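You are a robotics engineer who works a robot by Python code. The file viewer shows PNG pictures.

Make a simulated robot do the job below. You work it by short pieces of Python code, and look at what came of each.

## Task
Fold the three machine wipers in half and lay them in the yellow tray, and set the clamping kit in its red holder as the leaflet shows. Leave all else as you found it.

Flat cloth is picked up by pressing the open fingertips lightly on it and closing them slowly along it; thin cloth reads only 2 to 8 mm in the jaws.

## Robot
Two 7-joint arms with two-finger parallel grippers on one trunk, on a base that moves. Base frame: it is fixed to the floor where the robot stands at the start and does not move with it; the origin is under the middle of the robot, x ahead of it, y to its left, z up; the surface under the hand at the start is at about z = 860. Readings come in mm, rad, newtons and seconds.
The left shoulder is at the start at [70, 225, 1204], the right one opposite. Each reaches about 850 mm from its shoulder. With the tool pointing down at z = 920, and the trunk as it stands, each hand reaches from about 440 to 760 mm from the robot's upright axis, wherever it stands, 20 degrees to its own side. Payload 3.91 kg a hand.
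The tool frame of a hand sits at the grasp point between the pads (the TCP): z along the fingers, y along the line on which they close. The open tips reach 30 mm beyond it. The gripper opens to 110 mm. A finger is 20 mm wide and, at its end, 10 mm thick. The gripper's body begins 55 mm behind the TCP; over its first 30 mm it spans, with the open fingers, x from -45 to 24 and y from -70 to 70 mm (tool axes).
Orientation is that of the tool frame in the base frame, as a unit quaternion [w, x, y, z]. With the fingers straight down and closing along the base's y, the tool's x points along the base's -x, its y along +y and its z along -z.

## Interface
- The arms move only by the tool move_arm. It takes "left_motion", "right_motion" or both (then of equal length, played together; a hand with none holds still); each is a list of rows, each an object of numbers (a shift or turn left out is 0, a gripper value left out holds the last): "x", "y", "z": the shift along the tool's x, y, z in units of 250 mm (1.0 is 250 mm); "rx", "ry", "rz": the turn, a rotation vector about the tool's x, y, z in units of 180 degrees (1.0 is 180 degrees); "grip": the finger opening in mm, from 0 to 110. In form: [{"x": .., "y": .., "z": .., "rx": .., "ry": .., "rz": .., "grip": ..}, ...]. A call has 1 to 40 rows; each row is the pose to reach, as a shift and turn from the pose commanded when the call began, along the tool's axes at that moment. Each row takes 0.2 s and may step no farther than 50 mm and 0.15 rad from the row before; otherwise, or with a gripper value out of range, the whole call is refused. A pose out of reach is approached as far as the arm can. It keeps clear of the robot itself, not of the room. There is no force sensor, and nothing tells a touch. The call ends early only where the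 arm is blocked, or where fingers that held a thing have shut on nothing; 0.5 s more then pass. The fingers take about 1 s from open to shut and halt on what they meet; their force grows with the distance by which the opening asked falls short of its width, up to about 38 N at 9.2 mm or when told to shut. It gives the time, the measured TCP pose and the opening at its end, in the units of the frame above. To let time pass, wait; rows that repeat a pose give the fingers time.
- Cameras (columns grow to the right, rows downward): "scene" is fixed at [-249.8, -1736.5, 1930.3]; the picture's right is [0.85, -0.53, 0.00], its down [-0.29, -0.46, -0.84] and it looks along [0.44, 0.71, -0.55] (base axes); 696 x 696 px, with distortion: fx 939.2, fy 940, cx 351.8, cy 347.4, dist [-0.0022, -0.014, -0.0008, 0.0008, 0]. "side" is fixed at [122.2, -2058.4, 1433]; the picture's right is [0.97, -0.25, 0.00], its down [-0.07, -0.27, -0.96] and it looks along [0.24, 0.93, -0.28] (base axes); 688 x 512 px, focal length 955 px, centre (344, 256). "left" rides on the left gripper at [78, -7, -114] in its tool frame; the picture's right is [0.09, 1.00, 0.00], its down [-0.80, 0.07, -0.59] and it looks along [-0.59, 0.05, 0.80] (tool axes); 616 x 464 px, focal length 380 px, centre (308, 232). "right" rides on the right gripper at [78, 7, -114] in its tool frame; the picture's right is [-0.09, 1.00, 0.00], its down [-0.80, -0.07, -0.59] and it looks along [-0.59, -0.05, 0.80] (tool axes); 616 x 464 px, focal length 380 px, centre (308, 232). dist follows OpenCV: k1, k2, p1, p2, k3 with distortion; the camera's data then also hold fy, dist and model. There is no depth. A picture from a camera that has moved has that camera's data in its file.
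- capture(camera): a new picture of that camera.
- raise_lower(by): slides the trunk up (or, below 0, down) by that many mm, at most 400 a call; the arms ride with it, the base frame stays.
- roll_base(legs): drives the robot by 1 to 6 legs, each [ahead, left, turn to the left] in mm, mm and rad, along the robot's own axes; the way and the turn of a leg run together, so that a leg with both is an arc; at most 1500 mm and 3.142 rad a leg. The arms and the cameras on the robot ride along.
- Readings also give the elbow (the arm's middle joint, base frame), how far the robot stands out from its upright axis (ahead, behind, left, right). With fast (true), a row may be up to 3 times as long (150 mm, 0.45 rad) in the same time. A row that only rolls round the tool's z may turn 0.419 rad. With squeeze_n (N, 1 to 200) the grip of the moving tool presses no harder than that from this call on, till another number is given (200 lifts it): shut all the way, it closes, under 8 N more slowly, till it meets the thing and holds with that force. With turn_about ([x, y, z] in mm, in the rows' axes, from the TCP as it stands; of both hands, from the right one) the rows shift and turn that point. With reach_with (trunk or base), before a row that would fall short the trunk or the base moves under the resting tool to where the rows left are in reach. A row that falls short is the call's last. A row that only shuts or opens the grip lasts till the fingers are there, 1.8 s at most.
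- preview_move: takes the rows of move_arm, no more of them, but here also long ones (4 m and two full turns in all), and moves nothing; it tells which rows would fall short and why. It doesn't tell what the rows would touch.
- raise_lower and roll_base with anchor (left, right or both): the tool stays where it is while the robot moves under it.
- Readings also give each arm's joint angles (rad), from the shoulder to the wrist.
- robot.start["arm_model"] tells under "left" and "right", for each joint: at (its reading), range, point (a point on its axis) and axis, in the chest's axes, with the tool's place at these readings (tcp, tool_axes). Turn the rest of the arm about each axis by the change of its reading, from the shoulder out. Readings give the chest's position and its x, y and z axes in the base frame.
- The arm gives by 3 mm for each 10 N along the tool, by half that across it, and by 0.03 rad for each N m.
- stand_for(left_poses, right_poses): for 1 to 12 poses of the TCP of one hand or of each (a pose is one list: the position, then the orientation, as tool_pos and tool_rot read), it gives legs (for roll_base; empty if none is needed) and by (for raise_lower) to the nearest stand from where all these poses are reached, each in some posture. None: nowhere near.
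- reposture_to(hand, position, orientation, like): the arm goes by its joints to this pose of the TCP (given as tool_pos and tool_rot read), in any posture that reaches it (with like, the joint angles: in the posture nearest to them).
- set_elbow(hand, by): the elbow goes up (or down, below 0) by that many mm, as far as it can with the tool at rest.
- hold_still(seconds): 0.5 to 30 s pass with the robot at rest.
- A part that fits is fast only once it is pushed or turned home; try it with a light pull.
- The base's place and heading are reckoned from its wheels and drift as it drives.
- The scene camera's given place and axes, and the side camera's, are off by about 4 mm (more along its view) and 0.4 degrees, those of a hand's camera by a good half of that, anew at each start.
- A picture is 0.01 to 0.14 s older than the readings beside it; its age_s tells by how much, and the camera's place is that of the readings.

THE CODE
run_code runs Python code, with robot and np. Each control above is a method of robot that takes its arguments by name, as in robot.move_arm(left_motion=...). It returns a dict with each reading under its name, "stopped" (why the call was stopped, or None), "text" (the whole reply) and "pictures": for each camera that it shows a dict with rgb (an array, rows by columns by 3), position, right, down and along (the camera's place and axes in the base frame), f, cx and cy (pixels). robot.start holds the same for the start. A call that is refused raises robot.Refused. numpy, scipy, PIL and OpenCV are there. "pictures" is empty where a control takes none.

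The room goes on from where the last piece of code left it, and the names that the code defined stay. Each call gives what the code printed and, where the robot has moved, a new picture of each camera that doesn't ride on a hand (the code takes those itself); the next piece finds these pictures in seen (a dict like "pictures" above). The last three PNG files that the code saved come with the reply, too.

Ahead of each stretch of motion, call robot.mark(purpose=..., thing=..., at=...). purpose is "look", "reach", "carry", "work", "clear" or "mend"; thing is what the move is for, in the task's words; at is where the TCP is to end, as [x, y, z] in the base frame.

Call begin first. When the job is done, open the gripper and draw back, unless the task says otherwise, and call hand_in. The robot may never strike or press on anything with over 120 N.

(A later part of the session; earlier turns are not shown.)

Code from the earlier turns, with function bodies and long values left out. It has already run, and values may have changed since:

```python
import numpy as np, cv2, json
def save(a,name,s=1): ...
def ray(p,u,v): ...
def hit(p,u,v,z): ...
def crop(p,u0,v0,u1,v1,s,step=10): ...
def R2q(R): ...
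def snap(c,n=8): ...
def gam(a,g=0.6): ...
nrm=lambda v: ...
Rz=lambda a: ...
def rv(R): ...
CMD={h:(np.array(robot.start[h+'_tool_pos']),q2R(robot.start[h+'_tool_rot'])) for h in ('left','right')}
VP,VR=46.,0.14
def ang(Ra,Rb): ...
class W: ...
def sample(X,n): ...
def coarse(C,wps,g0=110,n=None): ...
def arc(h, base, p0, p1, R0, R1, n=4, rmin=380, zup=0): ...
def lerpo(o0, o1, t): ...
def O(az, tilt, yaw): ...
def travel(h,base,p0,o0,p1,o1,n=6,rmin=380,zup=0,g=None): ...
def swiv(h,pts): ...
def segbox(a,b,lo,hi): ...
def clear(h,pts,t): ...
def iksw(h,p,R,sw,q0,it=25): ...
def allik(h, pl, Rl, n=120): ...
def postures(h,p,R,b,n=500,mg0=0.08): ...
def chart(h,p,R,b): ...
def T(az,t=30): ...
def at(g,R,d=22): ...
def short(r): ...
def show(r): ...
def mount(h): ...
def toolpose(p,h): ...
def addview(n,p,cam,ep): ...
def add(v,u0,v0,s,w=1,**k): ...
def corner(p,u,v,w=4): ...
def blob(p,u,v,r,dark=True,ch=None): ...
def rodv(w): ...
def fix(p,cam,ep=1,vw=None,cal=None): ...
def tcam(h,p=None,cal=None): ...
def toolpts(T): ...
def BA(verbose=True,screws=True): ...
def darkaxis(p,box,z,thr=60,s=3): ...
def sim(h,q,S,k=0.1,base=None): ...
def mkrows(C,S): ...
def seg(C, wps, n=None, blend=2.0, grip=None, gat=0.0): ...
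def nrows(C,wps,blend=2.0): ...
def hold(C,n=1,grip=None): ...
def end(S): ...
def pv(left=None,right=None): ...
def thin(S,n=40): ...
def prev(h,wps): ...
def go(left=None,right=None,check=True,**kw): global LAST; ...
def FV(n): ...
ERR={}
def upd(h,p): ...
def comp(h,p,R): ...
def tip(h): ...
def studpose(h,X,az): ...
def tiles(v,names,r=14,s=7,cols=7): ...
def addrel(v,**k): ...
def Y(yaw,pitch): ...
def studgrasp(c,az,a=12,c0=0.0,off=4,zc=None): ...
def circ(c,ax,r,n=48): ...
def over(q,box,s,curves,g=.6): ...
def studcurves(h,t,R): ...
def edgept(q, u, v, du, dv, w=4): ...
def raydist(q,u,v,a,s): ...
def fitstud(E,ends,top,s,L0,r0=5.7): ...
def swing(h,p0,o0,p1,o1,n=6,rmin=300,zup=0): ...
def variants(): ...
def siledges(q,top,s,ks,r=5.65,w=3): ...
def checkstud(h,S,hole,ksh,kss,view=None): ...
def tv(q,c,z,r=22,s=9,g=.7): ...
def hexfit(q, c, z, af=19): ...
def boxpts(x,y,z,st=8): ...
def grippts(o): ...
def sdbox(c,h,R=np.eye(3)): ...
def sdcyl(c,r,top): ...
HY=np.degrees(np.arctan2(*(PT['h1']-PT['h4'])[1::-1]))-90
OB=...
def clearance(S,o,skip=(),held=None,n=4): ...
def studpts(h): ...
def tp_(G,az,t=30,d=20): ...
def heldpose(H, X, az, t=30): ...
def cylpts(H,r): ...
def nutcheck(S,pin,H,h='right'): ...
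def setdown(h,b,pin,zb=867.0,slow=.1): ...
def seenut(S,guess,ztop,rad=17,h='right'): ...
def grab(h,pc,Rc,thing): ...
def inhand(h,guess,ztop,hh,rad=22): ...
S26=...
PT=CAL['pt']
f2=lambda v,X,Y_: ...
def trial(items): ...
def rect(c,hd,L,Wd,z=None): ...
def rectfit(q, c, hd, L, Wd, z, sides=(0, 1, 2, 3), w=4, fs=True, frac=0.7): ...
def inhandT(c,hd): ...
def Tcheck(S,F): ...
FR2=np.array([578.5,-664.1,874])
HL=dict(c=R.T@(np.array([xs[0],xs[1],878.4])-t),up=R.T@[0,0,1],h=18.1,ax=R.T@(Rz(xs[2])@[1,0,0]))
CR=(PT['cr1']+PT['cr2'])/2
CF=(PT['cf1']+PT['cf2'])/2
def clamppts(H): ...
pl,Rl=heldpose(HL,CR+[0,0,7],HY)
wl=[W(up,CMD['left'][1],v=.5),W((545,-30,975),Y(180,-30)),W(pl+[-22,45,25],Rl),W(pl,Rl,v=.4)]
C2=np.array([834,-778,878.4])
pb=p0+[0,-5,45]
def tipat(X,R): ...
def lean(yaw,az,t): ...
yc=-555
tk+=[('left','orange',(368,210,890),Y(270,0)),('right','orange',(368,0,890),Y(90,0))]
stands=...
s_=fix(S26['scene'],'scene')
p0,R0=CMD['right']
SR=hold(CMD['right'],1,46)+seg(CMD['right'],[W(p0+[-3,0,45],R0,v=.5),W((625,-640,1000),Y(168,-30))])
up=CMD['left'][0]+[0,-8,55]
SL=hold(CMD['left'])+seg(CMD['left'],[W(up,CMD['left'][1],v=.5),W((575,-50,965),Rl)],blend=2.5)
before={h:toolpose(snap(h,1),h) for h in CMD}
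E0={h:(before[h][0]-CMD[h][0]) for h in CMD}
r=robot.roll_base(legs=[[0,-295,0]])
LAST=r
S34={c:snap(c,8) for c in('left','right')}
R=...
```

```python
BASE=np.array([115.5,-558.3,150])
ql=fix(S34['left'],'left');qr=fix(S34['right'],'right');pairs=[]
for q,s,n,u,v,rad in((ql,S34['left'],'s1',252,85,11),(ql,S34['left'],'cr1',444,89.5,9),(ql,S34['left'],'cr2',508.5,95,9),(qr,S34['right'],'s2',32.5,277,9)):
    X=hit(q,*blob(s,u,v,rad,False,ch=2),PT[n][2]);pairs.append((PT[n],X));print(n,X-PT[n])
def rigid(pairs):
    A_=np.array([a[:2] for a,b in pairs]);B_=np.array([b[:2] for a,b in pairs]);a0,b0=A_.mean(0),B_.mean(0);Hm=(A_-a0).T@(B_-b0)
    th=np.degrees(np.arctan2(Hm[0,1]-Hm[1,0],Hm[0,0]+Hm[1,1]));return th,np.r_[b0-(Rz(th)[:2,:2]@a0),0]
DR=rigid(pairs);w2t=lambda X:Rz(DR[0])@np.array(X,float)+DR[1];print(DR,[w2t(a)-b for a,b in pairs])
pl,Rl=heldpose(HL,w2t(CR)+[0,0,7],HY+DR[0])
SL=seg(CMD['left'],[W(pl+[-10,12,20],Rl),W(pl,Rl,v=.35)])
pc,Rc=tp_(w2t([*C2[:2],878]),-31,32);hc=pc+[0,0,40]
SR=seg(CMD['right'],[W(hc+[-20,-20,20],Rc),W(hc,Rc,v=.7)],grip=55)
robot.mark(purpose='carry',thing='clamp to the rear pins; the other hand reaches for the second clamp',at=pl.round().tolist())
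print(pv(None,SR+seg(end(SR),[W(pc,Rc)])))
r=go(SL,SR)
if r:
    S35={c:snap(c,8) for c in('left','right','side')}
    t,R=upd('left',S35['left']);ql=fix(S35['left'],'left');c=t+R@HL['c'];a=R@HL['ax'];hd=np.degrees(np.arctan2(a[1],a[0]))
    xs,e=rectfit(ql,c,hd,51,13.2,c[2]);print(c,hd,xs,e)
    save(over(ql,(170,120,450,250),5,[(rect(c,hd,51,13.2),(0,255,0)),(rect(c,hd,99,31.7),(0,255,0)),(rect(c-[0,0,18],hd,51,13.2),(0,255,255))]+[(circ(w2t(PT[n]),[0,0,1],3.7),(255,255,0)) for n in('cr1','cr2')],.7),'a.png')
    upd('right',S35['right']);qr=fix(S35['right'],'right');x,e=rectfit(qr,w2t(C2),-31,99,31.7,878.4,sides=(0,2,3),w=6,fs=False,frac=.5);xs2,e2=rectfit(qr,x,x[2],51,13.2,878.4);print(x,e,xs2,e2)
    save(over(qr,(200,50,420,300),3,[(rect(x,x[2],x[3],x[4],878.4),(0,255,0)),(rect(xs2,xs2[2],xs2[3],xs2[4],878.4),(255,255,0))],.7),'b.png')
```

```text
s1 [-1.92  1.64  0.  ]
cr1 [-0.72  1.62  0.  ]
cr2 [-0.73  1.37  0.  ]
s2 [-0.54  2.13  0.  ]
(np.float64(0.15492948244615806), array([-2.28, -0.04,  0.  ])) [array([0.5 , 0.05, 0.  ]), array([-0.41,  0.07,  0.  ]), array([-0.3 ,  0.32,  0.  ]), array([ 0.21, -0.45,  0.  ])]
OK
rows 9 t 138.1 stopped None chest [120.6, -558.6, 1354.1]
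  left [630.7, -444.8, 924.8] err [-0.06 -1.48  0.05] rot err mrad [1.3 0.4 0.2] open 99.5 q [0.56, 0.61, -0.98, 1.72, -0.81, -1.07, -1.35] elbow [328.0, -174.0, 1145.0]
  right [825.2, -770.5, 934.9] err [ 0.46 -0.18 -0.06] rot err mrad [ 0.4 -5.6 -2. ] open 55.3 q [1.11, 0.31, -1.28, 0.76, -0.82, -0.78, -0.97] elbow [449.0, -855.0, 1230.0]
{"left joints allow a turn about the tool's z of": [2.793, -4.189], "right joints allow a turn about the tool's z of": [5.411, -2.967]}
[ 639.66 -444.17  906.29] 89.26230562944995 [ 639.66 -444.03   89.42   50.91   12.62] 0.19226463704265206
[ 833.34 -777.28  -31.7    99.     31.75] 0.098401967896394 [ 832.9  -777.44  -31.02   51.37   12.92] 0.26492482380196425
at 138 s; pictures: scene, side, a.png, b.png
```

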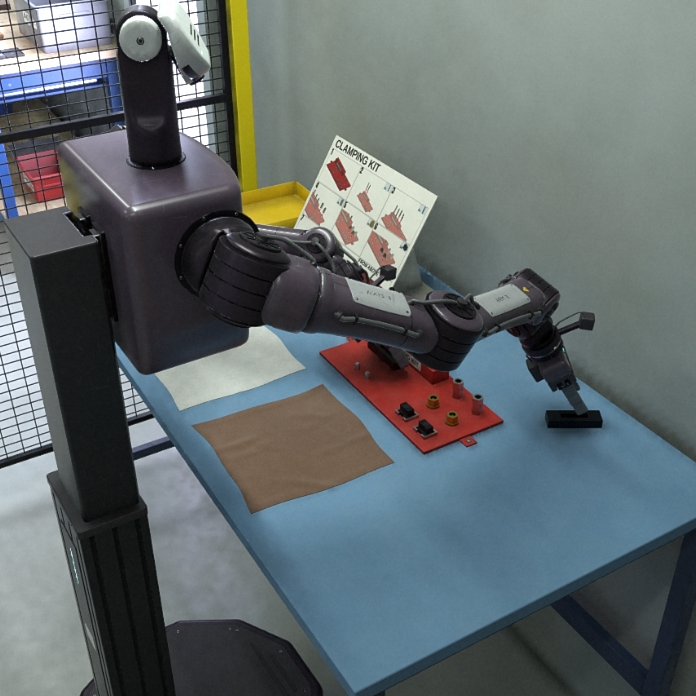

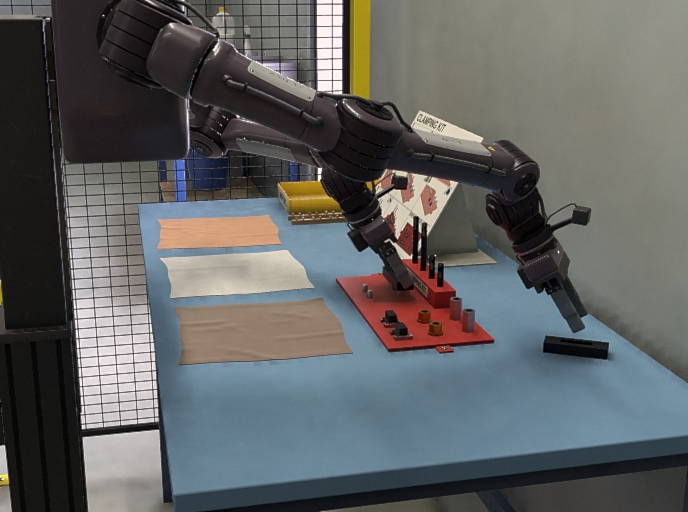

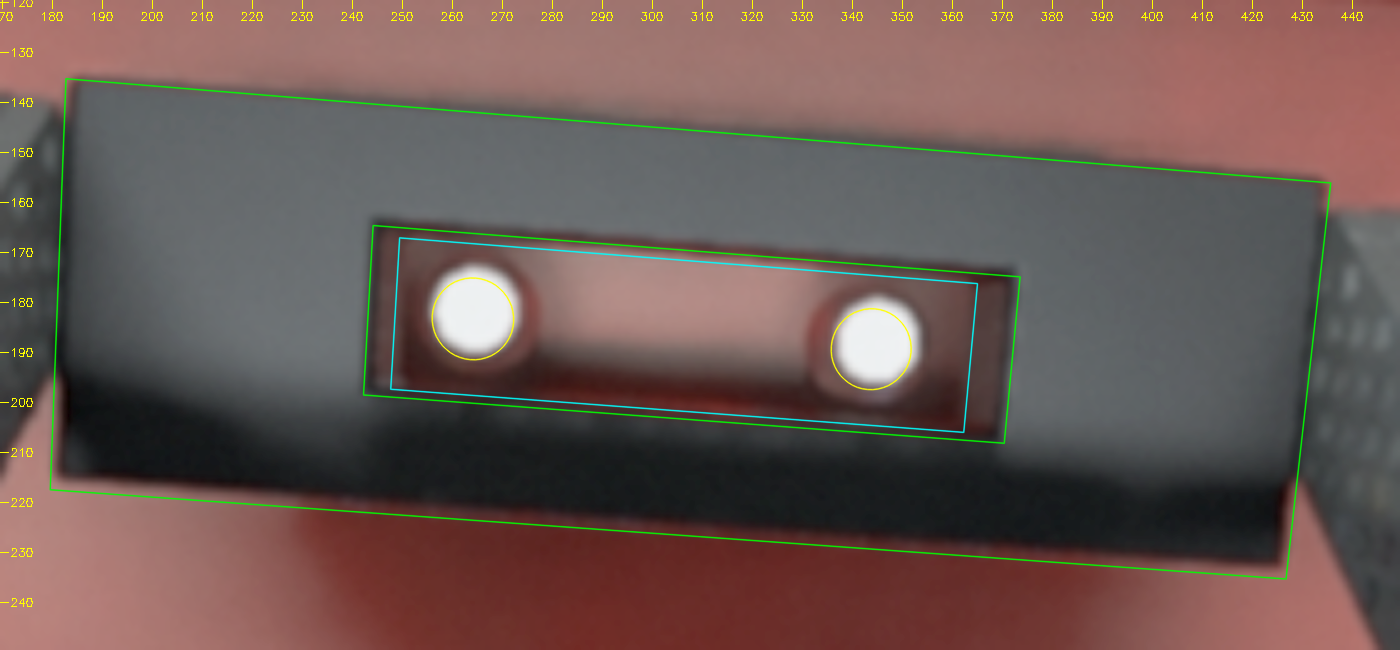

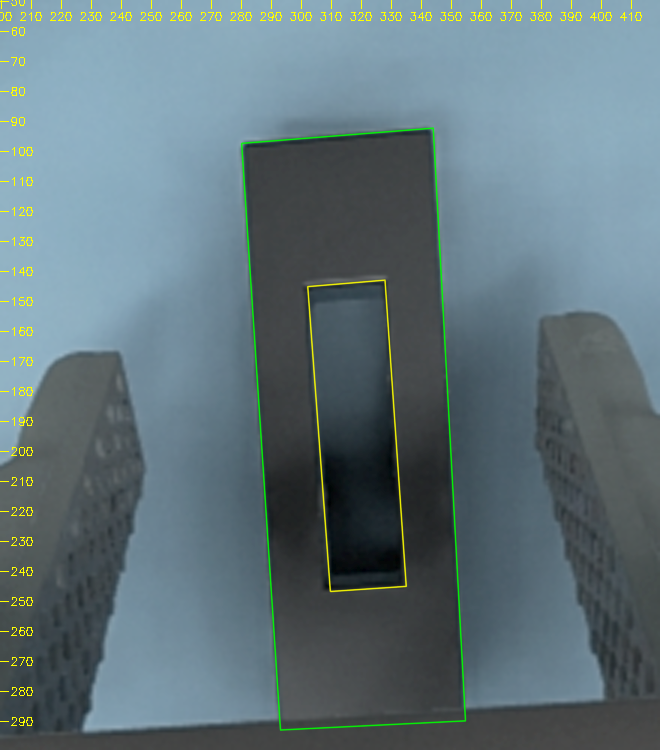

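```python
p0,R0=CMD['left'];d=np.array([.3,-.1,0])
SL=seg(CMD['left'],[W(p0+d+[0,0,-3],R0,v=.08),W(p0+d+[0,0,-10],R0,v=.08),W(p0+d+[0,0,886.6-c[2]],R0,v=.15)],blend=1)
pc,Rc=tp_([833,-777.4,877.5],-31.5,32);p,R_=comp('right',pc,Rc)
SR=seg(CMD['right'],[W(p+[0,0,15],R_,v=.4),W(p,R_,v=.2)],len(SL))
robot.mark(purpose='carry',thing='clamp onto the rear pins',at=end(SL)[0].round().tolist())
r=go(SL,SR+hold(end(SR),1,0))
S36={c:snap(c,6) for c in('left','right','side')}
t,R=upd('left',S36['left']);ql=fix(S36['left'],'left');c=t+R@HL['c'];print(c,ERR['left'][0])
save(over(ql,(170,120,450,250),4,[(rect(c,hd,51,13.2),(0,255,0)),(rect(c,hd,99,31.7),(0,255,0))],.7),'a.png')
t,R=upd('right',S36['right']);qr=fix(S36['right'],'right');xs2,e2=rectfit(qr,np.array([833,-777.4]),-31.5,51,13.2,878.4);print(xs2,e2)
cc=R.T@(np.array([xs2[0],xs2[1],878.4])-t);print(cc);cc[1]=0
HR=dict(c=cc,up=R.T@[0,0,1],h=18.1,ax=nrm((R.T@(Rz(xs2[2])@[1,0,0]))*[1,0,1]));print(HR)
save(np.hstack([over(qr,(230,50,400,300),3,[(rect(xs2,xs2[2],xs2[3],xs2[4],878.4),(255,255,0))],.7),gam(crop(S36['side'],360,255,440,330,10))]),'b.png')
```

```text
rows 7 t 141.4 stopped None chest [121.1, -558.6, 1354.0]
  left [631.1, -444.3, 905.7] err [ 0.04 -0.88  0.64] rot err mrad [1.3 0.4 0.2] open 99.5 q [0.58, 0.62, -1.05, 1.69, -0.71, -1.03, -1.4] elbow [329.0, -172.0, 1147.0]
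  right [824.5, -771.4, 893.1] err [ 0.42  0.68 -0.84] rot err mrad [0.8 2.1 4.9] open 31.7 q [1.08, 0.23, -1.32, 0.6, -0.71, -0.71, -1.05] elbow [448.0, -832.0, 1218.0]
{"left joints allow a turn about the tool's z of": [2.793, -3.84], "right joints allow a turn about the tool's z of": [5.585, -2.967]}
[ 639.79 -443.57  887.19] [-0.26 -0.23 -0.09]
[ 833.5  -777.05  -30.11   48.28   12.86] 0.23271520421848985
[ 1.72  0.3  19.03]
{'c': array([ 1.72,  0.  , 19.03]), 'up': array([ 0.52,  0.  , -0.85]), 'h': 18.1, 'ax': array([ 0.85, -0.  ,  0.52])}
at 141 s; pictures: scene, side, a.png, b.png
```

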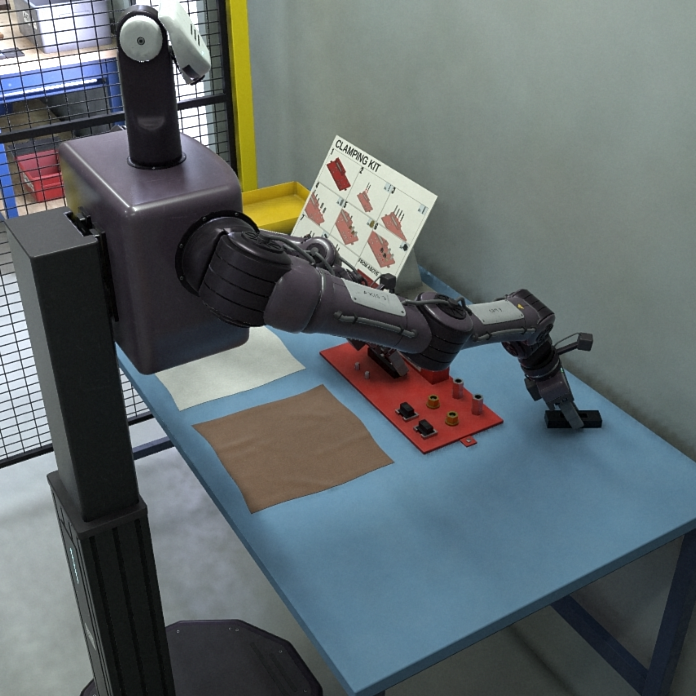

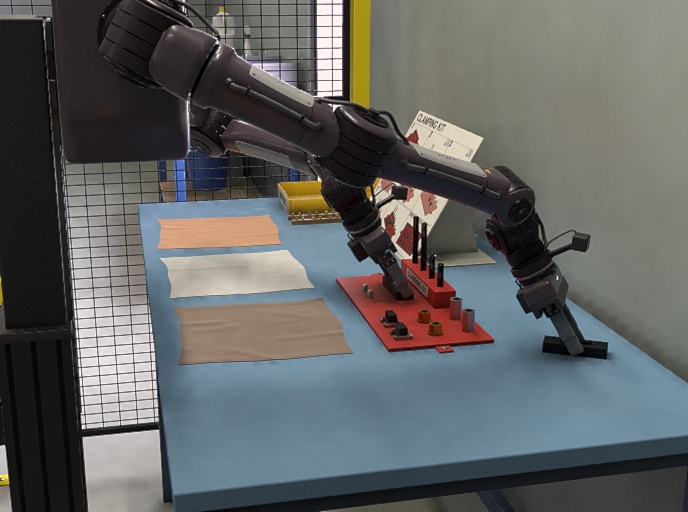

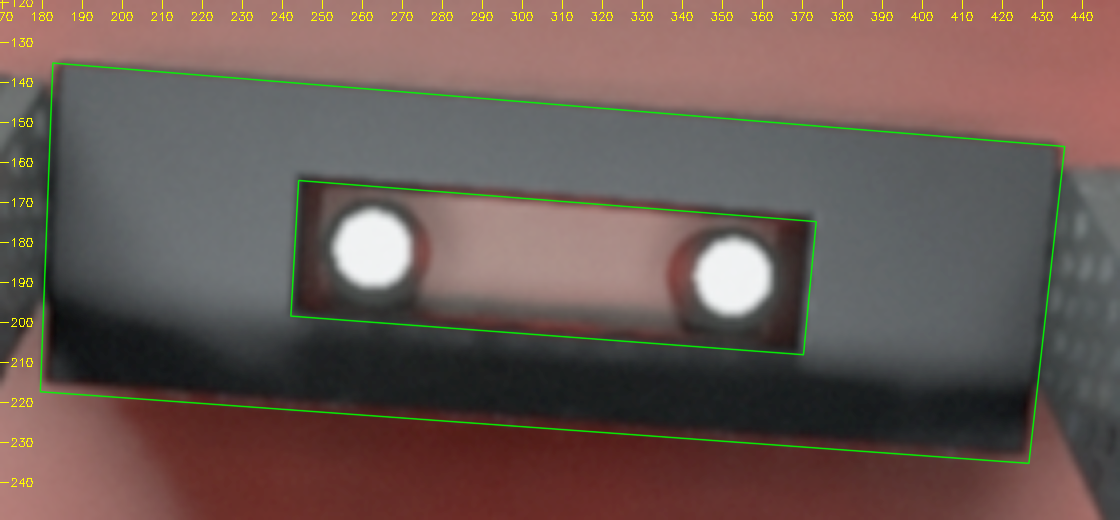

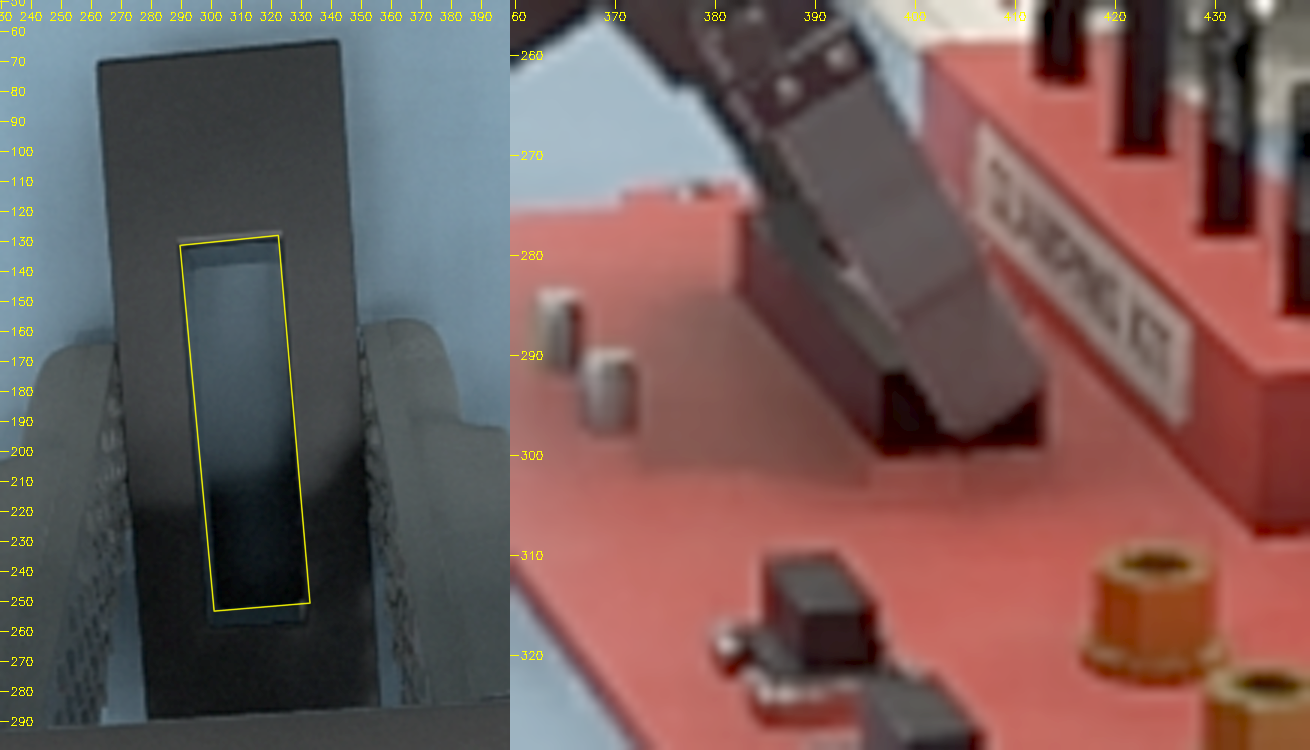

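```python
cs=np.mean([hit(qr,u,v,878.4) for u,v in((290,131),(322.5,128),(300,259),(331,256.5))],0);cc=R.T@(cs-t);print(cc);cc[1]=0;HR['c']=cc
qs=fix(S36['side'],'side')
for u,v in((70,340),(76,420),(84,505),(188,150)):
    for y in(-500,-620): o,d=ray(qs,u,v);print((u,v),o+d*(y-o[1])/d[1])
def ok_(h,X,R,b):
    A,sw,mg,cl=postures(h,tipat(X,R),R,b,n=300)
    if not len(A): return 0
    m=(mg>0.08)&(cl>12)&(sw>0)&(sw<150);return len(set((sw[m]//10).astype(int)))
rows=[]
for b in[(150,100,150,0),(150,100,150,10),(150,100,150,18),(180,95,150,0),(180,95,150,10),(180,95,150,18),(180,95,220,10),(180,95,220,18),(150,100,220,10)]:
    s='%-20s'%str(b)
    for t_ in(20,30):
        s+=' | L%d '%t_+' '.join('%2d'%ok_('left',(817,y,z),lean(180,0,t_),b) for y,z in((365,1040),(300,940),(228,868)))
    for az,t_ in((0,20),(30,25),(50,30)):
        s+=' | R%d,%d '%(az,t_)+' '.join('%2d'%ok_('right',(607,y,z),lean(180,az,t_),b) for y,z in((365,1040),(300,940),(228,868)))
    print(s)
```

```text
[ 0.68  0.07 18.39]
(70, 340) [  51.48 -500.    848.7 ]
(70, 340) [  57.32 -620.    893.87]
(76, 420) [  50.12 -500.    701.79]
(76, 420) [  56.06 -620.    758.25]
(84, 505) [  51.34 -500.    536.77]
(84, 505) [  57.18 -620.    605.92]
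(188, 150) [ 261.39 -500.   1160.89]
(188, 150) [ 251.09 -620.   1182.07]
(150, 100, 150, 0)   | L20  9 14 14 | L30 14 14 14 | R0,20  0  0 11 | R30,25  0 10 14 | R50,30 10 13 14
(150, 100, 150, 10)  | L20 15 14 14 | L30 14 14 14 | R0,20  0  6 13 | R30,25  6 14 14 | R50,30 14 15 14
(150, 100, 150, 18)  | L20 15 12  0 | L30 15 15 12 | R0,20  4 11 13 | R30,25  9 15 14 | R50,30 10 15 14
(180, 95, 150, 0)    | L20  9 14 14 | L30 10 14 14 | R0,20  0  0 10 | R30,25  0  9 14 | R50,30  9 13 14
(180, 95, 150, 10)   | L20  9 14 14 | L30 14 14 14 | R0,20  0  4 13 | R30,25  4 13 14 | R50,30 12 15 14
(180, 95, 150, 18)   | L20 15 15  7 | L30 15 15 14 | R0,20  3  8 11 | R30,25  9 14 14 | R50,30  9 15 14
(180, 95, 220, 10)   | L20 14 14 12 | L30 14 14 14 | R0,20  0  9 13 | R30,25 10 13 13 | R50,30 13 14 13
(180, 95, 220, 18)   | L20 15 14  0 | L30 14 14  7 | R0,20  2 12 13 | R30,25 11 14 13 | R50,30 15 14 13
(150, 100, 220, 10)  | L20 14 14  0 | L30 14 14 14 | R0,20  0  9 13 | R30,25 10 13 13 | R50,30 14 14 13
at 141 s; pictures: none, as the robot has not moved
```

```python
OB['cl1']=sdbox(np.array([*CR[:2],876.5]),np.array([16,50,9.5]),Rz(HY));OB.pop('cl2',None)
def foldline(cs,s=108):
    # cs: far-left, far-right, near-right, near-left corners
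    a=(cs[0]+cs[3])/2;b=(cs[1]+cs[2])/2;c=(a+b)/2;d=nrm((a-b)*[1,1,0]);return c+s*d,c-s*d,np.degrees(np.arctan2(d[1],d[0]))
BR=[w2t(PT[n]) for n in('br1','br2','br3','br4')];gl,gr,hd_=foldline(BR);print(BR,gl,gr,hd_)
p0,R0=CMD['left'];hl=np.array([gl[0],gl[1],935.]);Rw=Y(hd_+180,0)
SL=hold(CMD['left'],1,110)+seg(CMD['left'],[W(p0+[-8,0,42],R0,v=.6),W((520,-430,975),Y(215,-17)),W(hl,Rw)],grip=56,gat=.5)
pr,Rr=heldpose(HR,w2t(CF)+[0,0,7],90+HY+DR[0],32);up=CMD['right'][0]+[-12,6,60]
SR=hold(CMD['right'])+seg(CMD['right'],[W(up,CMD['right'][1],v=.5),W((680,-690,985),Y(205,-32)),W(pr+[3,-45,32],Y(262,-32)),W(pr,Rr,v=.4)],blend=2.5)
print(len(SL),len(SR),clearance(SL[1:],110),clearance(SR[3:],32,held=clamppts(HR),n=6))
print(clearance(seg(end(SR),[W(pr-[0,0,21],Rr)]),40,n=5))
robot.mark(purpose='carry',thing='second clamp; the other hand lets go and reaches for the brown wiper',at=pr.round().tolist())
r=go(SL,SR)
if r:
    S37={c:snap(c,8) for c in('left','right')};upd('left',S37['left'])
    t,R=upd('right',S37['right']);qr=fix(S37['right'],'right');c=t+R@HR['c'];a=R@HR['ax'];hd=np.degrees(np.arctan2(a[1],a[0]));print(c,hd,a)
    cur=[(rect(c,hd,51,13.2),(0,255,0)),(rect(c,hd,99,31.7),(0,255,0)),(rect(c-[0,0,18],hd,51,13.2),(0,255,255))]+[(circ(w2t(PT[n]),[0,0,1],3.7),(255,255,0)) for n in('cf1','cf2')]
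    save(np.hstack([over(qr,(245,50,375,290),5,cur,.7),over(qr,(245,50,375,290),5,[],.7)]),'a.png');save(gam(crop(S37['left'],0,0,616,330,2,20),.8),'b.png')
```

```text
[array([ 499.87, -426.21,  862.38]), array([ 488.25, -696.37,  861.12]), array([ 215.78, -679.75,  861.52]), array([ 227.44, -411.1 ,  861.5 ])] [ 362.5  -445.46  861.63] [ 353.17 -661.26  861.63] 87.52583763711093
17 24 [('cl1', (4.5, 'finger', 1)), ('plate', (13.2, 'finger', 1)), ('table', (19.4, 'finger', 1)), ('block', (24.4, 'finger', 1))] [('cf1', (7.1, 'held', 21)), ('cf2', (7.1, 'held', 21)), ('cl1', (17.8, 'finger', 21)), ('plate', (22.4, 'held', 21)), ('table', (28.6, 'held', 21)), ('studh4', (29.0, 'held', 13))]
[('plate', (3.9, 'finger', 3)), ('cl1', (6.1, 'finger', 3)), ('table', (10.1, 'finger', 3)), ('cf1', (15.1, 'finger', 3)), ('cf2', (17.2, 'finger', 3))]
rows 24 t 147.7 stopped None chest [117.9, -558.3, 1354.5]
  left [362.5, -446.0, 935.2] err [ 0.   -0.54  0.2 ] rot err mrad [-1.3  4.3  0.8] open 55.6 q [-0.59, -0.04, -0.19, 2.27, -0.82, -1.76, -0.67] elbow [34.0, -351.0, 1094.0]
  right [581.2, -452.6, 920.6] err [ 0.45  0.24 -1.65] rot err mrad [-2.8  0.7  0.5] open 31.7 q [1.14, 0.24, -1.64, 1.33, -0.81, -0.07, -2.18] elbow [452.0, -836.0, 1229.0]
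{"left joints allow a turn about the tool's z of": [0.698, -0.175], "right joints allow a turn about the tool's z of": [5.061, -1.571]}
[ 581.25 -442.58  905.9 ] 89.0954427078874 [ 0.02  1.   -0.  ]
at 148 s; pictures: scene, side, a.png, b.png
```

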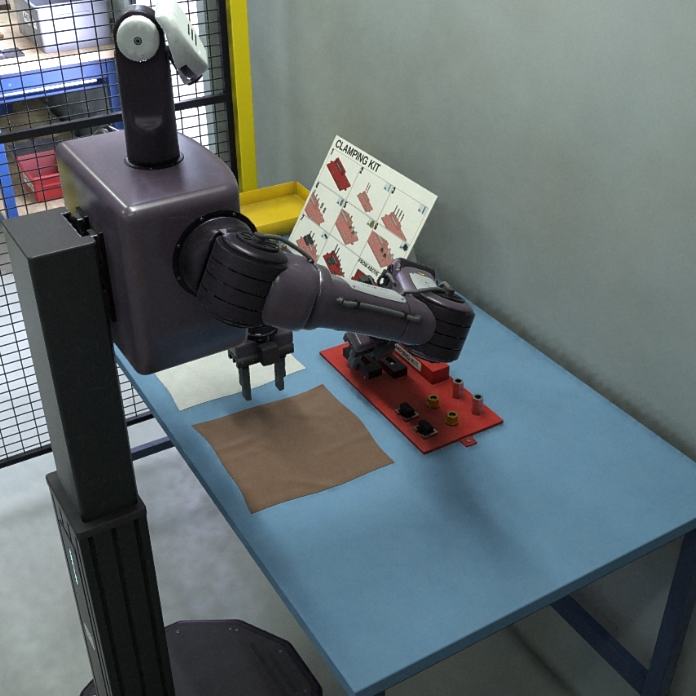

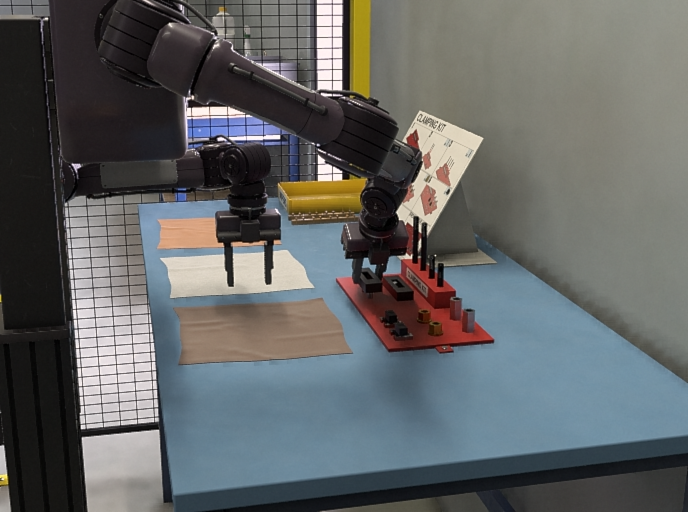

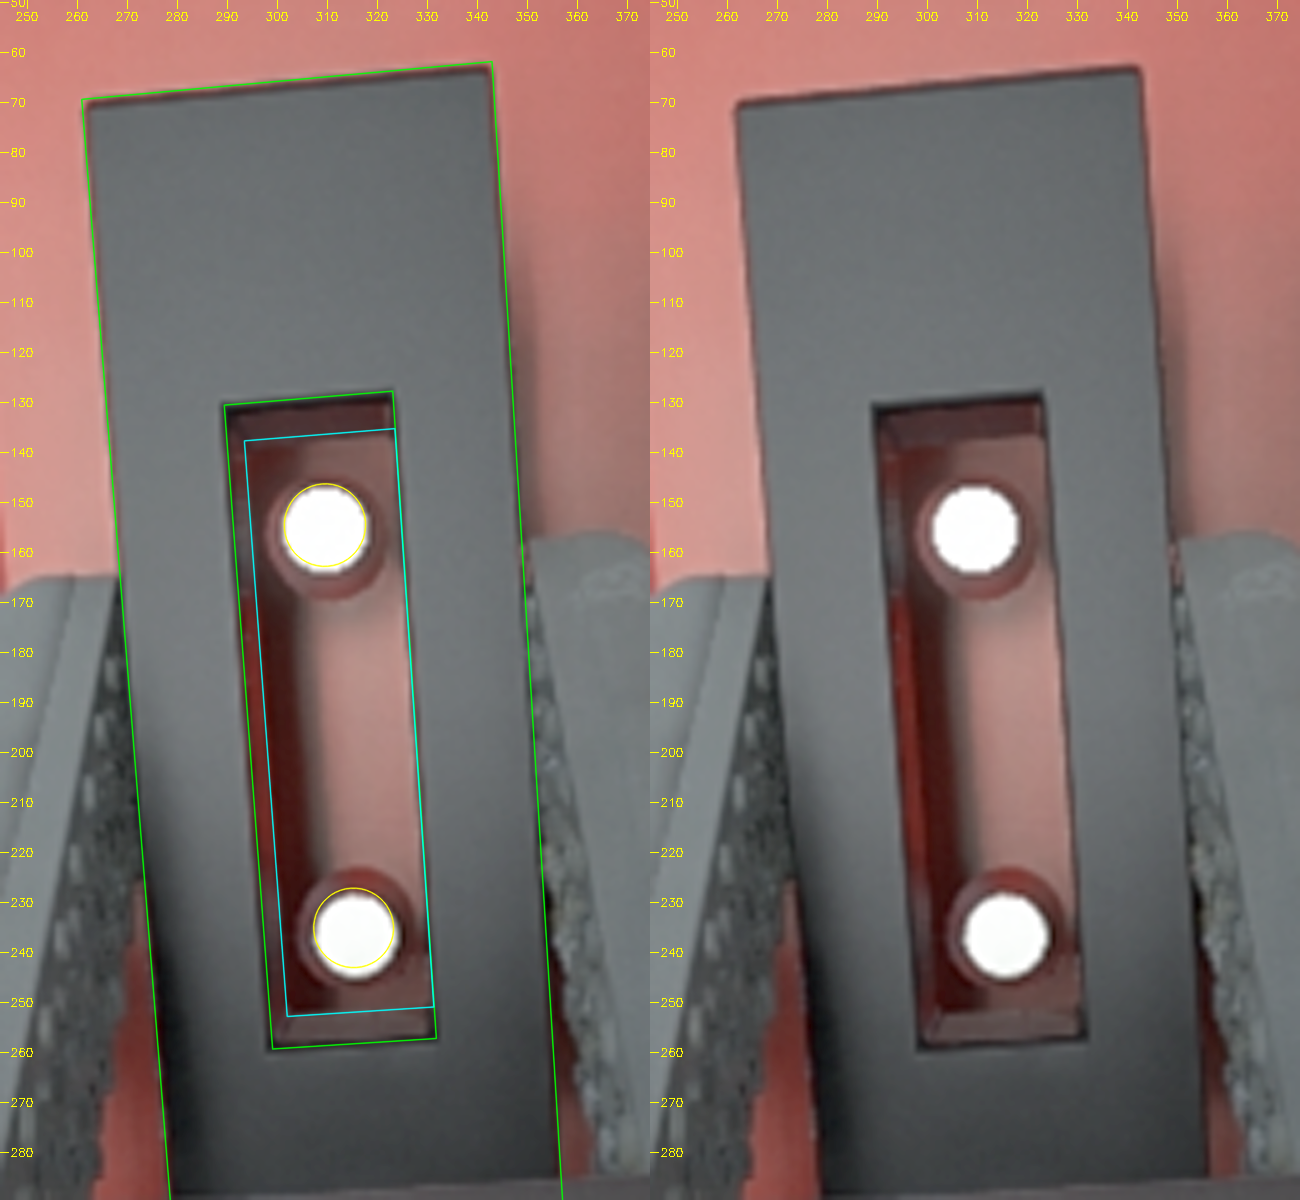

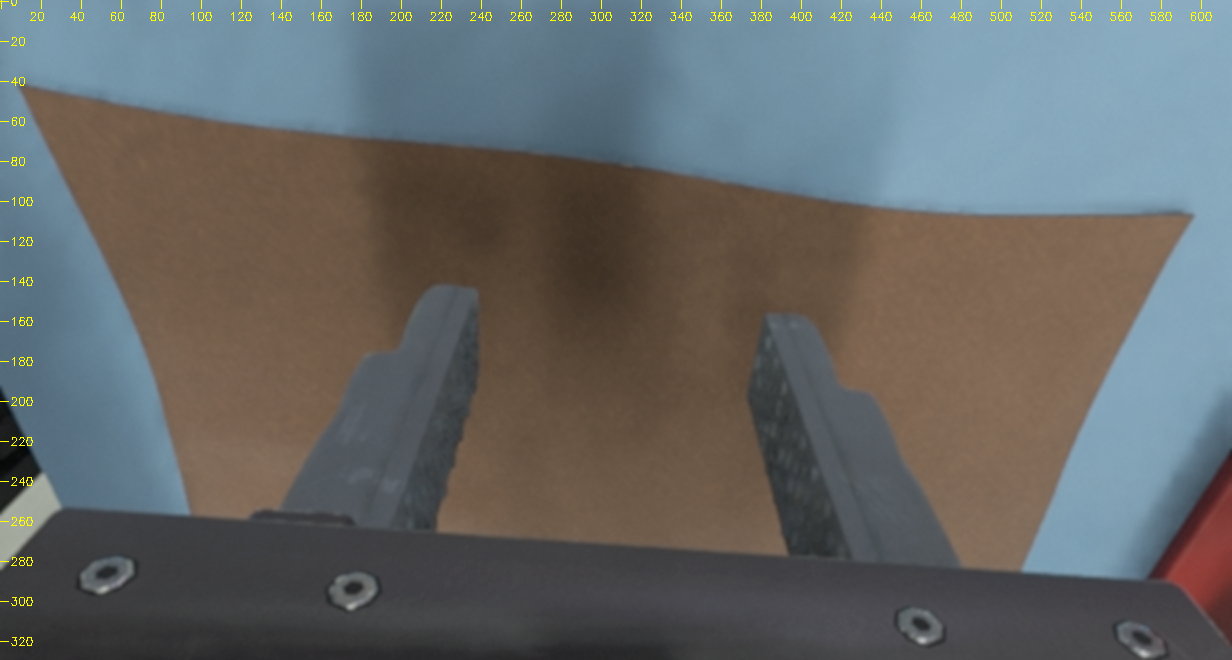

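```python
p0,R0=CMD['right'];d=np.array([-.2,-.4,0])
SR=seg(CMD['right'],[W(p0+d+[0,0,-3],R0,v=.08),W(p0+d+[0,0,-10],R0,v=.08),W(p0+d+[0,0,885.8-c[2]],R0,v=.15)],blend=1)
robot.mark(purpose='carry',thing='second clamp onto the front pins',at=end(SR)[0].round().tolist())
r=go(None,SR)
S38={c:snap(c,4) for c in('right','side')};t,R=upd('right',S38['right']);print(t+R@HR['c'],ERR['right'][0])
save(np.hstack([gam(crop(S38['right'],245,50,375,290,3)),gam(crop(S38['side'],340,250,440,330,9))]),'a.png')
def pair(c,hd,ol,orr,s=108):
    # fingertip centre c, fold line heading hd (from right hand to left); ol/orr: (camera yaw offset, lean heading, lean)
    d=Rz(hd)@[1,0,0];Rl_=O(ol[1],ol[2],hd+ol[0]);Rr_=O(orr[1],orr[2],hd+orr[0])
    return (tipat(np.array(c)+s*d,Rl_),Rl_),(tipat(np.array(c)-s*d,Rr_),Rr_)
p0,R0=CMD['right'];cB=(gl+gr)/2
for yo in(180,0):
    (a,Ra),(b,Rb)=pair([*cB[:2],905],hd_,(180,0,0),(yo,0,0))
    wr=[W(p0+[0,-8,42],R0,v=.6),W((480,-570,975),Y((269+hd_+yo)/2,-17)),W(b,Rb),W(b-[0,0,45],Rb)];wl=[W(a,Ra),W(a-[0,0,45],Ra)]
    SR=seg(CMD['right'],wr);SL=seg(CMD['left'],wl,len(SR))
    path=[pair([cB[0]+x_,cB[1],z_],h_,(180,0,t_),(yo,0,t_)) for x_,z_,h_,t_ in((0,920,hd_,0),(25,1000,hd_,5),(90,1050,70,15),(130,1060,45,20))]
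    SL+=seg(end(SL),[W(*p[0]) for p in path],12);SR+=seg(end(SR),[W(*p[1]) for p in path],12)
    print(yo,len(SL),pv(thin(SL),thin(SR))[:400])
```

```text
rows 6 t 149.2 stopped None chest [117.9, -558.3, 1354.5]
  right [580.9, -453.1, 901.4] err [ 0.35  0.14 -0.75] rot err mrad [-1.1 -1.   1.5] open 31.7 q [1.11, 0.23, -1.66, 1.28, -0.77, -0.06, -2.22] elbow [449.0, -831.0, 1221.0]
{"right joints allow a turn about the tool's z of": [4.887, -1.396]}
[ 580.82 -443.18  886.6 ] [ 0.1 -0.1 -0.2]
180 24 left hand would fall short: row 16, 17, 18, 19, 20, 21, 22, 23, 24 (row 16: the arm would meet the robot's body; short by 18.0 mm and 0.017 rad; the last pose is in reach with the trunk moved by -50.0 mm; with reach_with the robot looks for a place from which the rows are in reach)
right hand would fall short: row 20, 21, 22 (row 20: joint 4, 5 at its end (1 is at the shoulder); short by 6.0 mm an
0 40 left hand would fall short: row 32, 33, 34, 35, 36, 37, 38, 39, 40 (row 32: the arm would meet the robot's body; short by 18.0 mm and 0.017 rad; the last pose is in reach with the trunk moved by -50.0 mm; with reach_with the robot looks for a place from which the rows are in reach)
right hand would fall short: row 36, 37, 38 (row 36: joint 4, 5 at its end (1 is at the shoulder); short by 6.0 mm an
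at 149 s; pictures: scene, side, a.png
```

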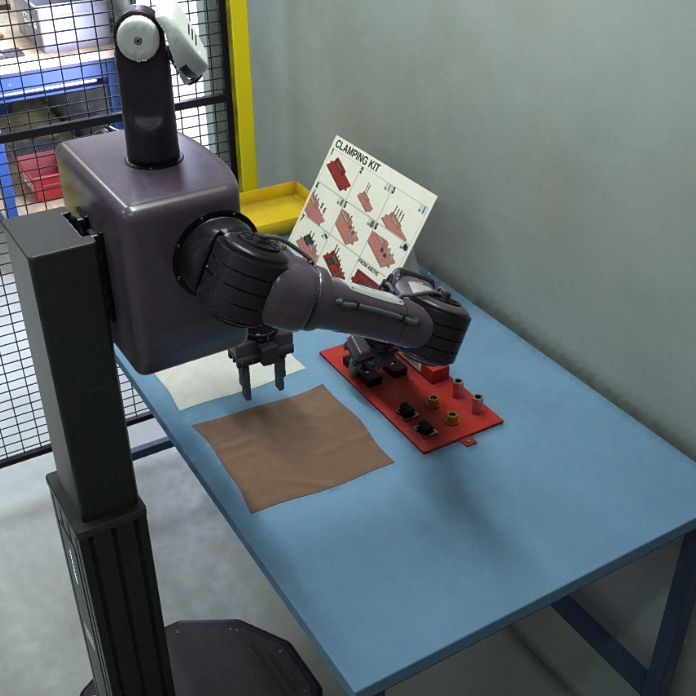

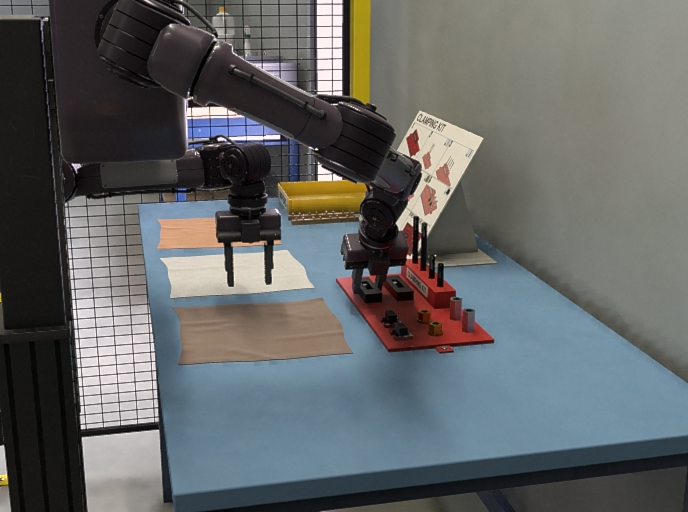

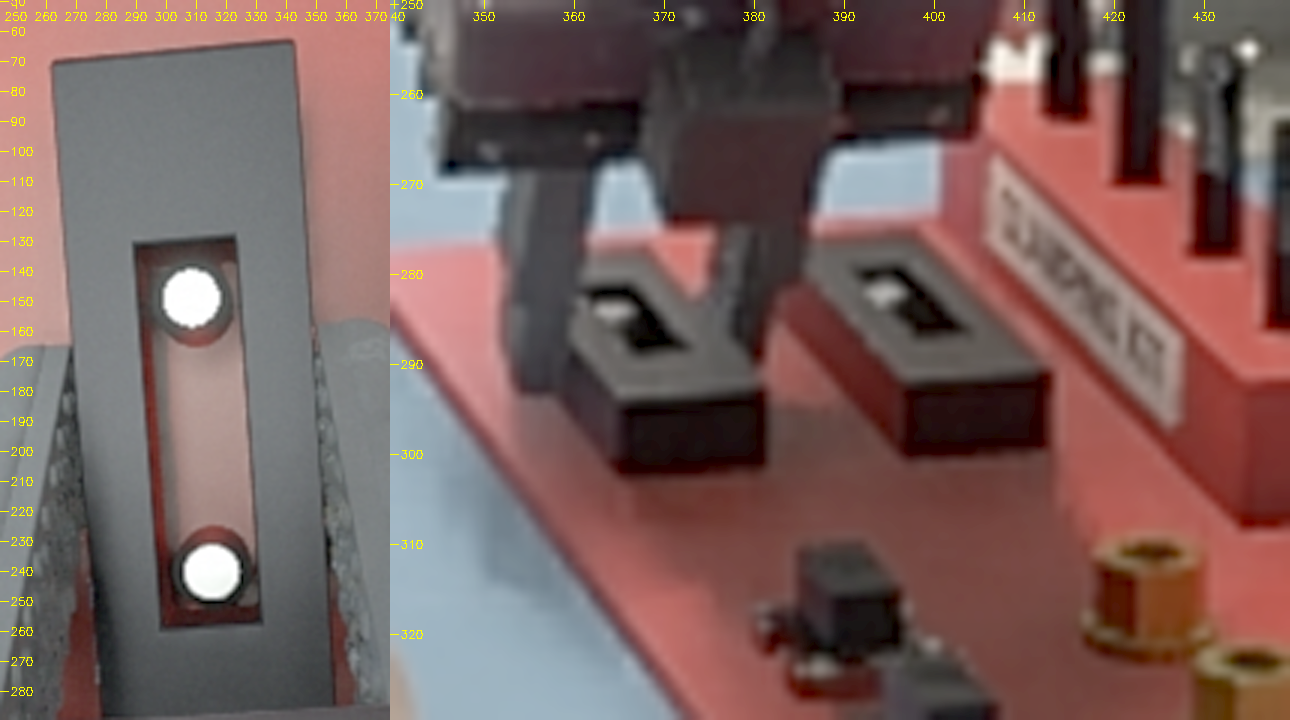

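```python
def stand():
    b=LAST['robot x, y, heading'];return np.array([b[0],b[1],LAST['chest position'][2]-1204,np.degrees(b[2])])
def emu(P_,b):
    # a world pose at the stand b, as the pose that it equals at the present stand
    c=stand();Rr=Rz(c[3]-b[3]);return Rr@(P_[0]-[b[0],b[1],b[2]])+[c[0],c[1],c[2]],Rr@P_[1]
def pairpath(keys,n=3):
    # keys: (centre, heading, left (yaw offset, lean x, lean y), right (...)); leans as a vector in degrees
    out=[]
    for k0,k1 in zip(keys[:-1],keys[1:]):
        for t in np.arange(1,n+1)/n:
            v=[np.array(a,float)*(1-t)+np.array(b,float)*t for a,b in zip(k0,k1)]
            f=lambda o:(o[0],np.degrees(np.arctan2(o[2],o[1])),np.hypot(o[1],o[2]))
            out.append(pair(v[0],float(v[1]),f(v[2]),f(v[3])))
    return out
def pairseg(C2_,poses,v=1.,blend=2.0,extra=1.0):
    # both hands on one clock
    vs=v if np.ndim(v) else [v]*len(poses);wl=[];wr=[];prev_=C2_
    for P_,vv in zip(poses,vs):
        d=[max(np.linalg.norm(P_[i][0]-prev_[i][0])/VP,ang(P_[i][1],prev_[i][1])/VR,1e-4) for i in(0,1)];m=max(d)/vv
        wl.append(W(*P_[0],v=d[0]/m));wr.append(W(*P_[1],v=d[1]/m));prev_=P_
    n=max(nrows(C2_[0],wl,blend),nrows(C2_[1],wr,blend))
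    return seg(C2_[0],wl,n,blend),seg(C2_[1],wr,n,blend)
def pvp(SL,SR):
    t=pv(thin(SL),thin(SR));return '\n   '.join(l.split('; with reach')[0].replace(', ',',').replace('(1 is at the shoulder)','') for l in t.split('\n'))
up0=(180,0,0)
for dz,TS in((90,(150,100,240,10)),(70,(150,100,220,10)),(70,(165,100,220,14))):
    b0=stand();b1=b0+[0,0,dz,0]
    (a,Ra),(b,Rb)=pair([*cB[:2],860],hd_,(180,0,0),(180,0,0))
    SR=seg(CMD['right'],[W(p0+[0,-8,22],R0),W(b+[0,0,45],Rb),W(b,Rb)],5);SL=seg(CMD['left'],[W(a,Ra)],5)
    k0=([*cB[:2],860+dz],hd_,up0,up0);k1=([cB[0]+60,cB[1],1000],hd_-5,(180,10,0),(180,10,0));kc=([b0[0]+410,b0[1]+20,1040],70,(180,22,0),(180,20,8))
    P1=[(emu(l,b1),emu(r_,b1)) for l,r_ in pairpath([k0,k1,kc])]
    A_,B_=pairseg((end(SL),end(SR)),P1);n1=len(SL)+len(A_);SL+=A_;SR+=B_
    kc2=(Rz(TS[3])@[410,20,0]+[TS[0],TS[1],1040],70+TS[3],kc[2],kc[3])
    k2=([640,300,1040],35,(180,28,0),(180,22,16));k3=([715,375,1030],0,(180,30,0),(180,21,22));k4=([715,375,975],0,(180,30,0),(180,21,22));k5=([715,255,866],0,(180,30,12),(180,20,12))
    P2=[(emu(l,TS),emu(r_,TS)) for l,r_ in pairpath([kc2,k2,k3,k4,k5])]
    A_,B_=pairseg((end(SL),end(SR)),P2);SL+=A_;SR+=B_
    print(dz,TS,n1,len(SL),pvp(SL,SR))
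```

```text
90 (150, 100, 240, 10) 12 30 left hand would fall short: row 29,30 (row 29: the arm is stretched; short by 8.0 mm and 0.017 rad; the last pose is in reach with the trunk moved by -150.0 mm
70 (150, 100, 220, 10) 13 31 OK
70 (165, 100, 220, 14) 13 32 left hand would fall short: row 32 (row 32: the arm would meet the robot's body; short by 6.0 mm and 0.0 rad; the last pose is in reach with the trunk moved by -200.0 mm
at 149 s; pictures: scene, side
```

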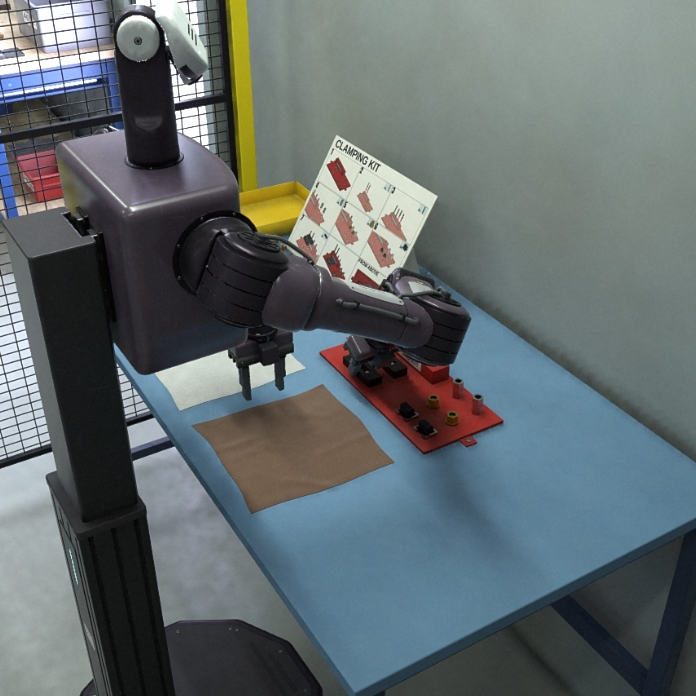

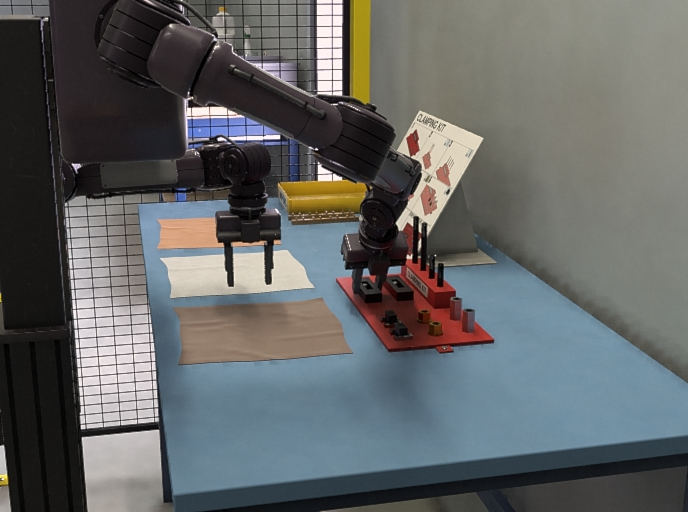

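```python
ql=fix(S37['left'],'left');print(hit(ql,9,42,861.6),hit(ql,596,106,861.6))
(a,Ra),(b,Rb)=pair([*cB[:2],859.4],hd_,up0,up0)
ac,Rac=comp('left',a,Ra);bc=b-[0,-.5,-.8]
p0,R0=CMD['right']
SR=hold(CMD['right'],1,41)+seg(CMD['right'],[W(p0+[0,-8,42],R0,v=.6),W((470,-570,965),Y(268,-15)),W(bc+[0,0,40],Rb),W(bc+[0,0,10],Rb,v=.5),W(bc,Rb,v=.12)],grip=50,gat=.4)
S_=seg(CMD['left'],[W(ac+[0,0,10],Rac,v=.4),W(ac,Rac,v=.12)],grip=50);SL=hold(CMD['left'],len(SR)-len(S_))+S_
print(clearance(SR[1:],41))
robot.mark(purpose='reach',thing='brown wiper',at=b.round().tolist())
r=go(SL,SR)
if r:
    S39={c:snap(c,3) for c in('left','right','side')}
    for h in CMD: t,R=upd(h,S39[h]);print(h,'tips',t+30*R[:,2],ERR[h][0])
    save(np.hstack([gam(S39[h]['rgb'][:300],.8) for h in CMD]),'a.png')
```

```text
[ 228.02 -410.55  861.6 ] [ 500.27 -426.31  861.6 ]
[('table', (-0.1, 'finger', 14)), ('cl1', (10.1, 'finger', 1)), ('plate', (10.7, 'finger', 1)), ('cf1', (16.8, 'finger', 1))]
rows 15 t 152.9 stopped None chest [115.8, -559.3, 1354.3]
  left [362.3, -446.5, 891.4] err [-0.03 -1.36  1.76] rot err mrad [ 0.5 -0.7 -0.4] open 49.9 q [-0.53, 0.11, -0.24, 2.15, -0.82, -1.62, -0.53] elbow [49.0, -306.0, 1087.0]
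  right [353.4, -662.1, 891.2] err [ 0.23 -1.34  1.  ] rot err mrad [1.4 1.4 0.8] open 49.7 q [1.16, 0.58, -1.98, 2.12, -1.18, -0.62, -1.61] elbow [420.0, -932.0, 1242.0]
{"left joints allow a turn about the tool's z of": [2.793, -4.887], "right joints allow a turn about the tool's z of": [4.712, -1.571]}
left tips [ 362.57 -446.31  860.94] [ 0.11 -1.23  1.3 ]
right tips [ 353.17 -662.45  862.18] [ 0.06 -1.71  1.98]
at 153 s; pictures: scene, side, a.png
```

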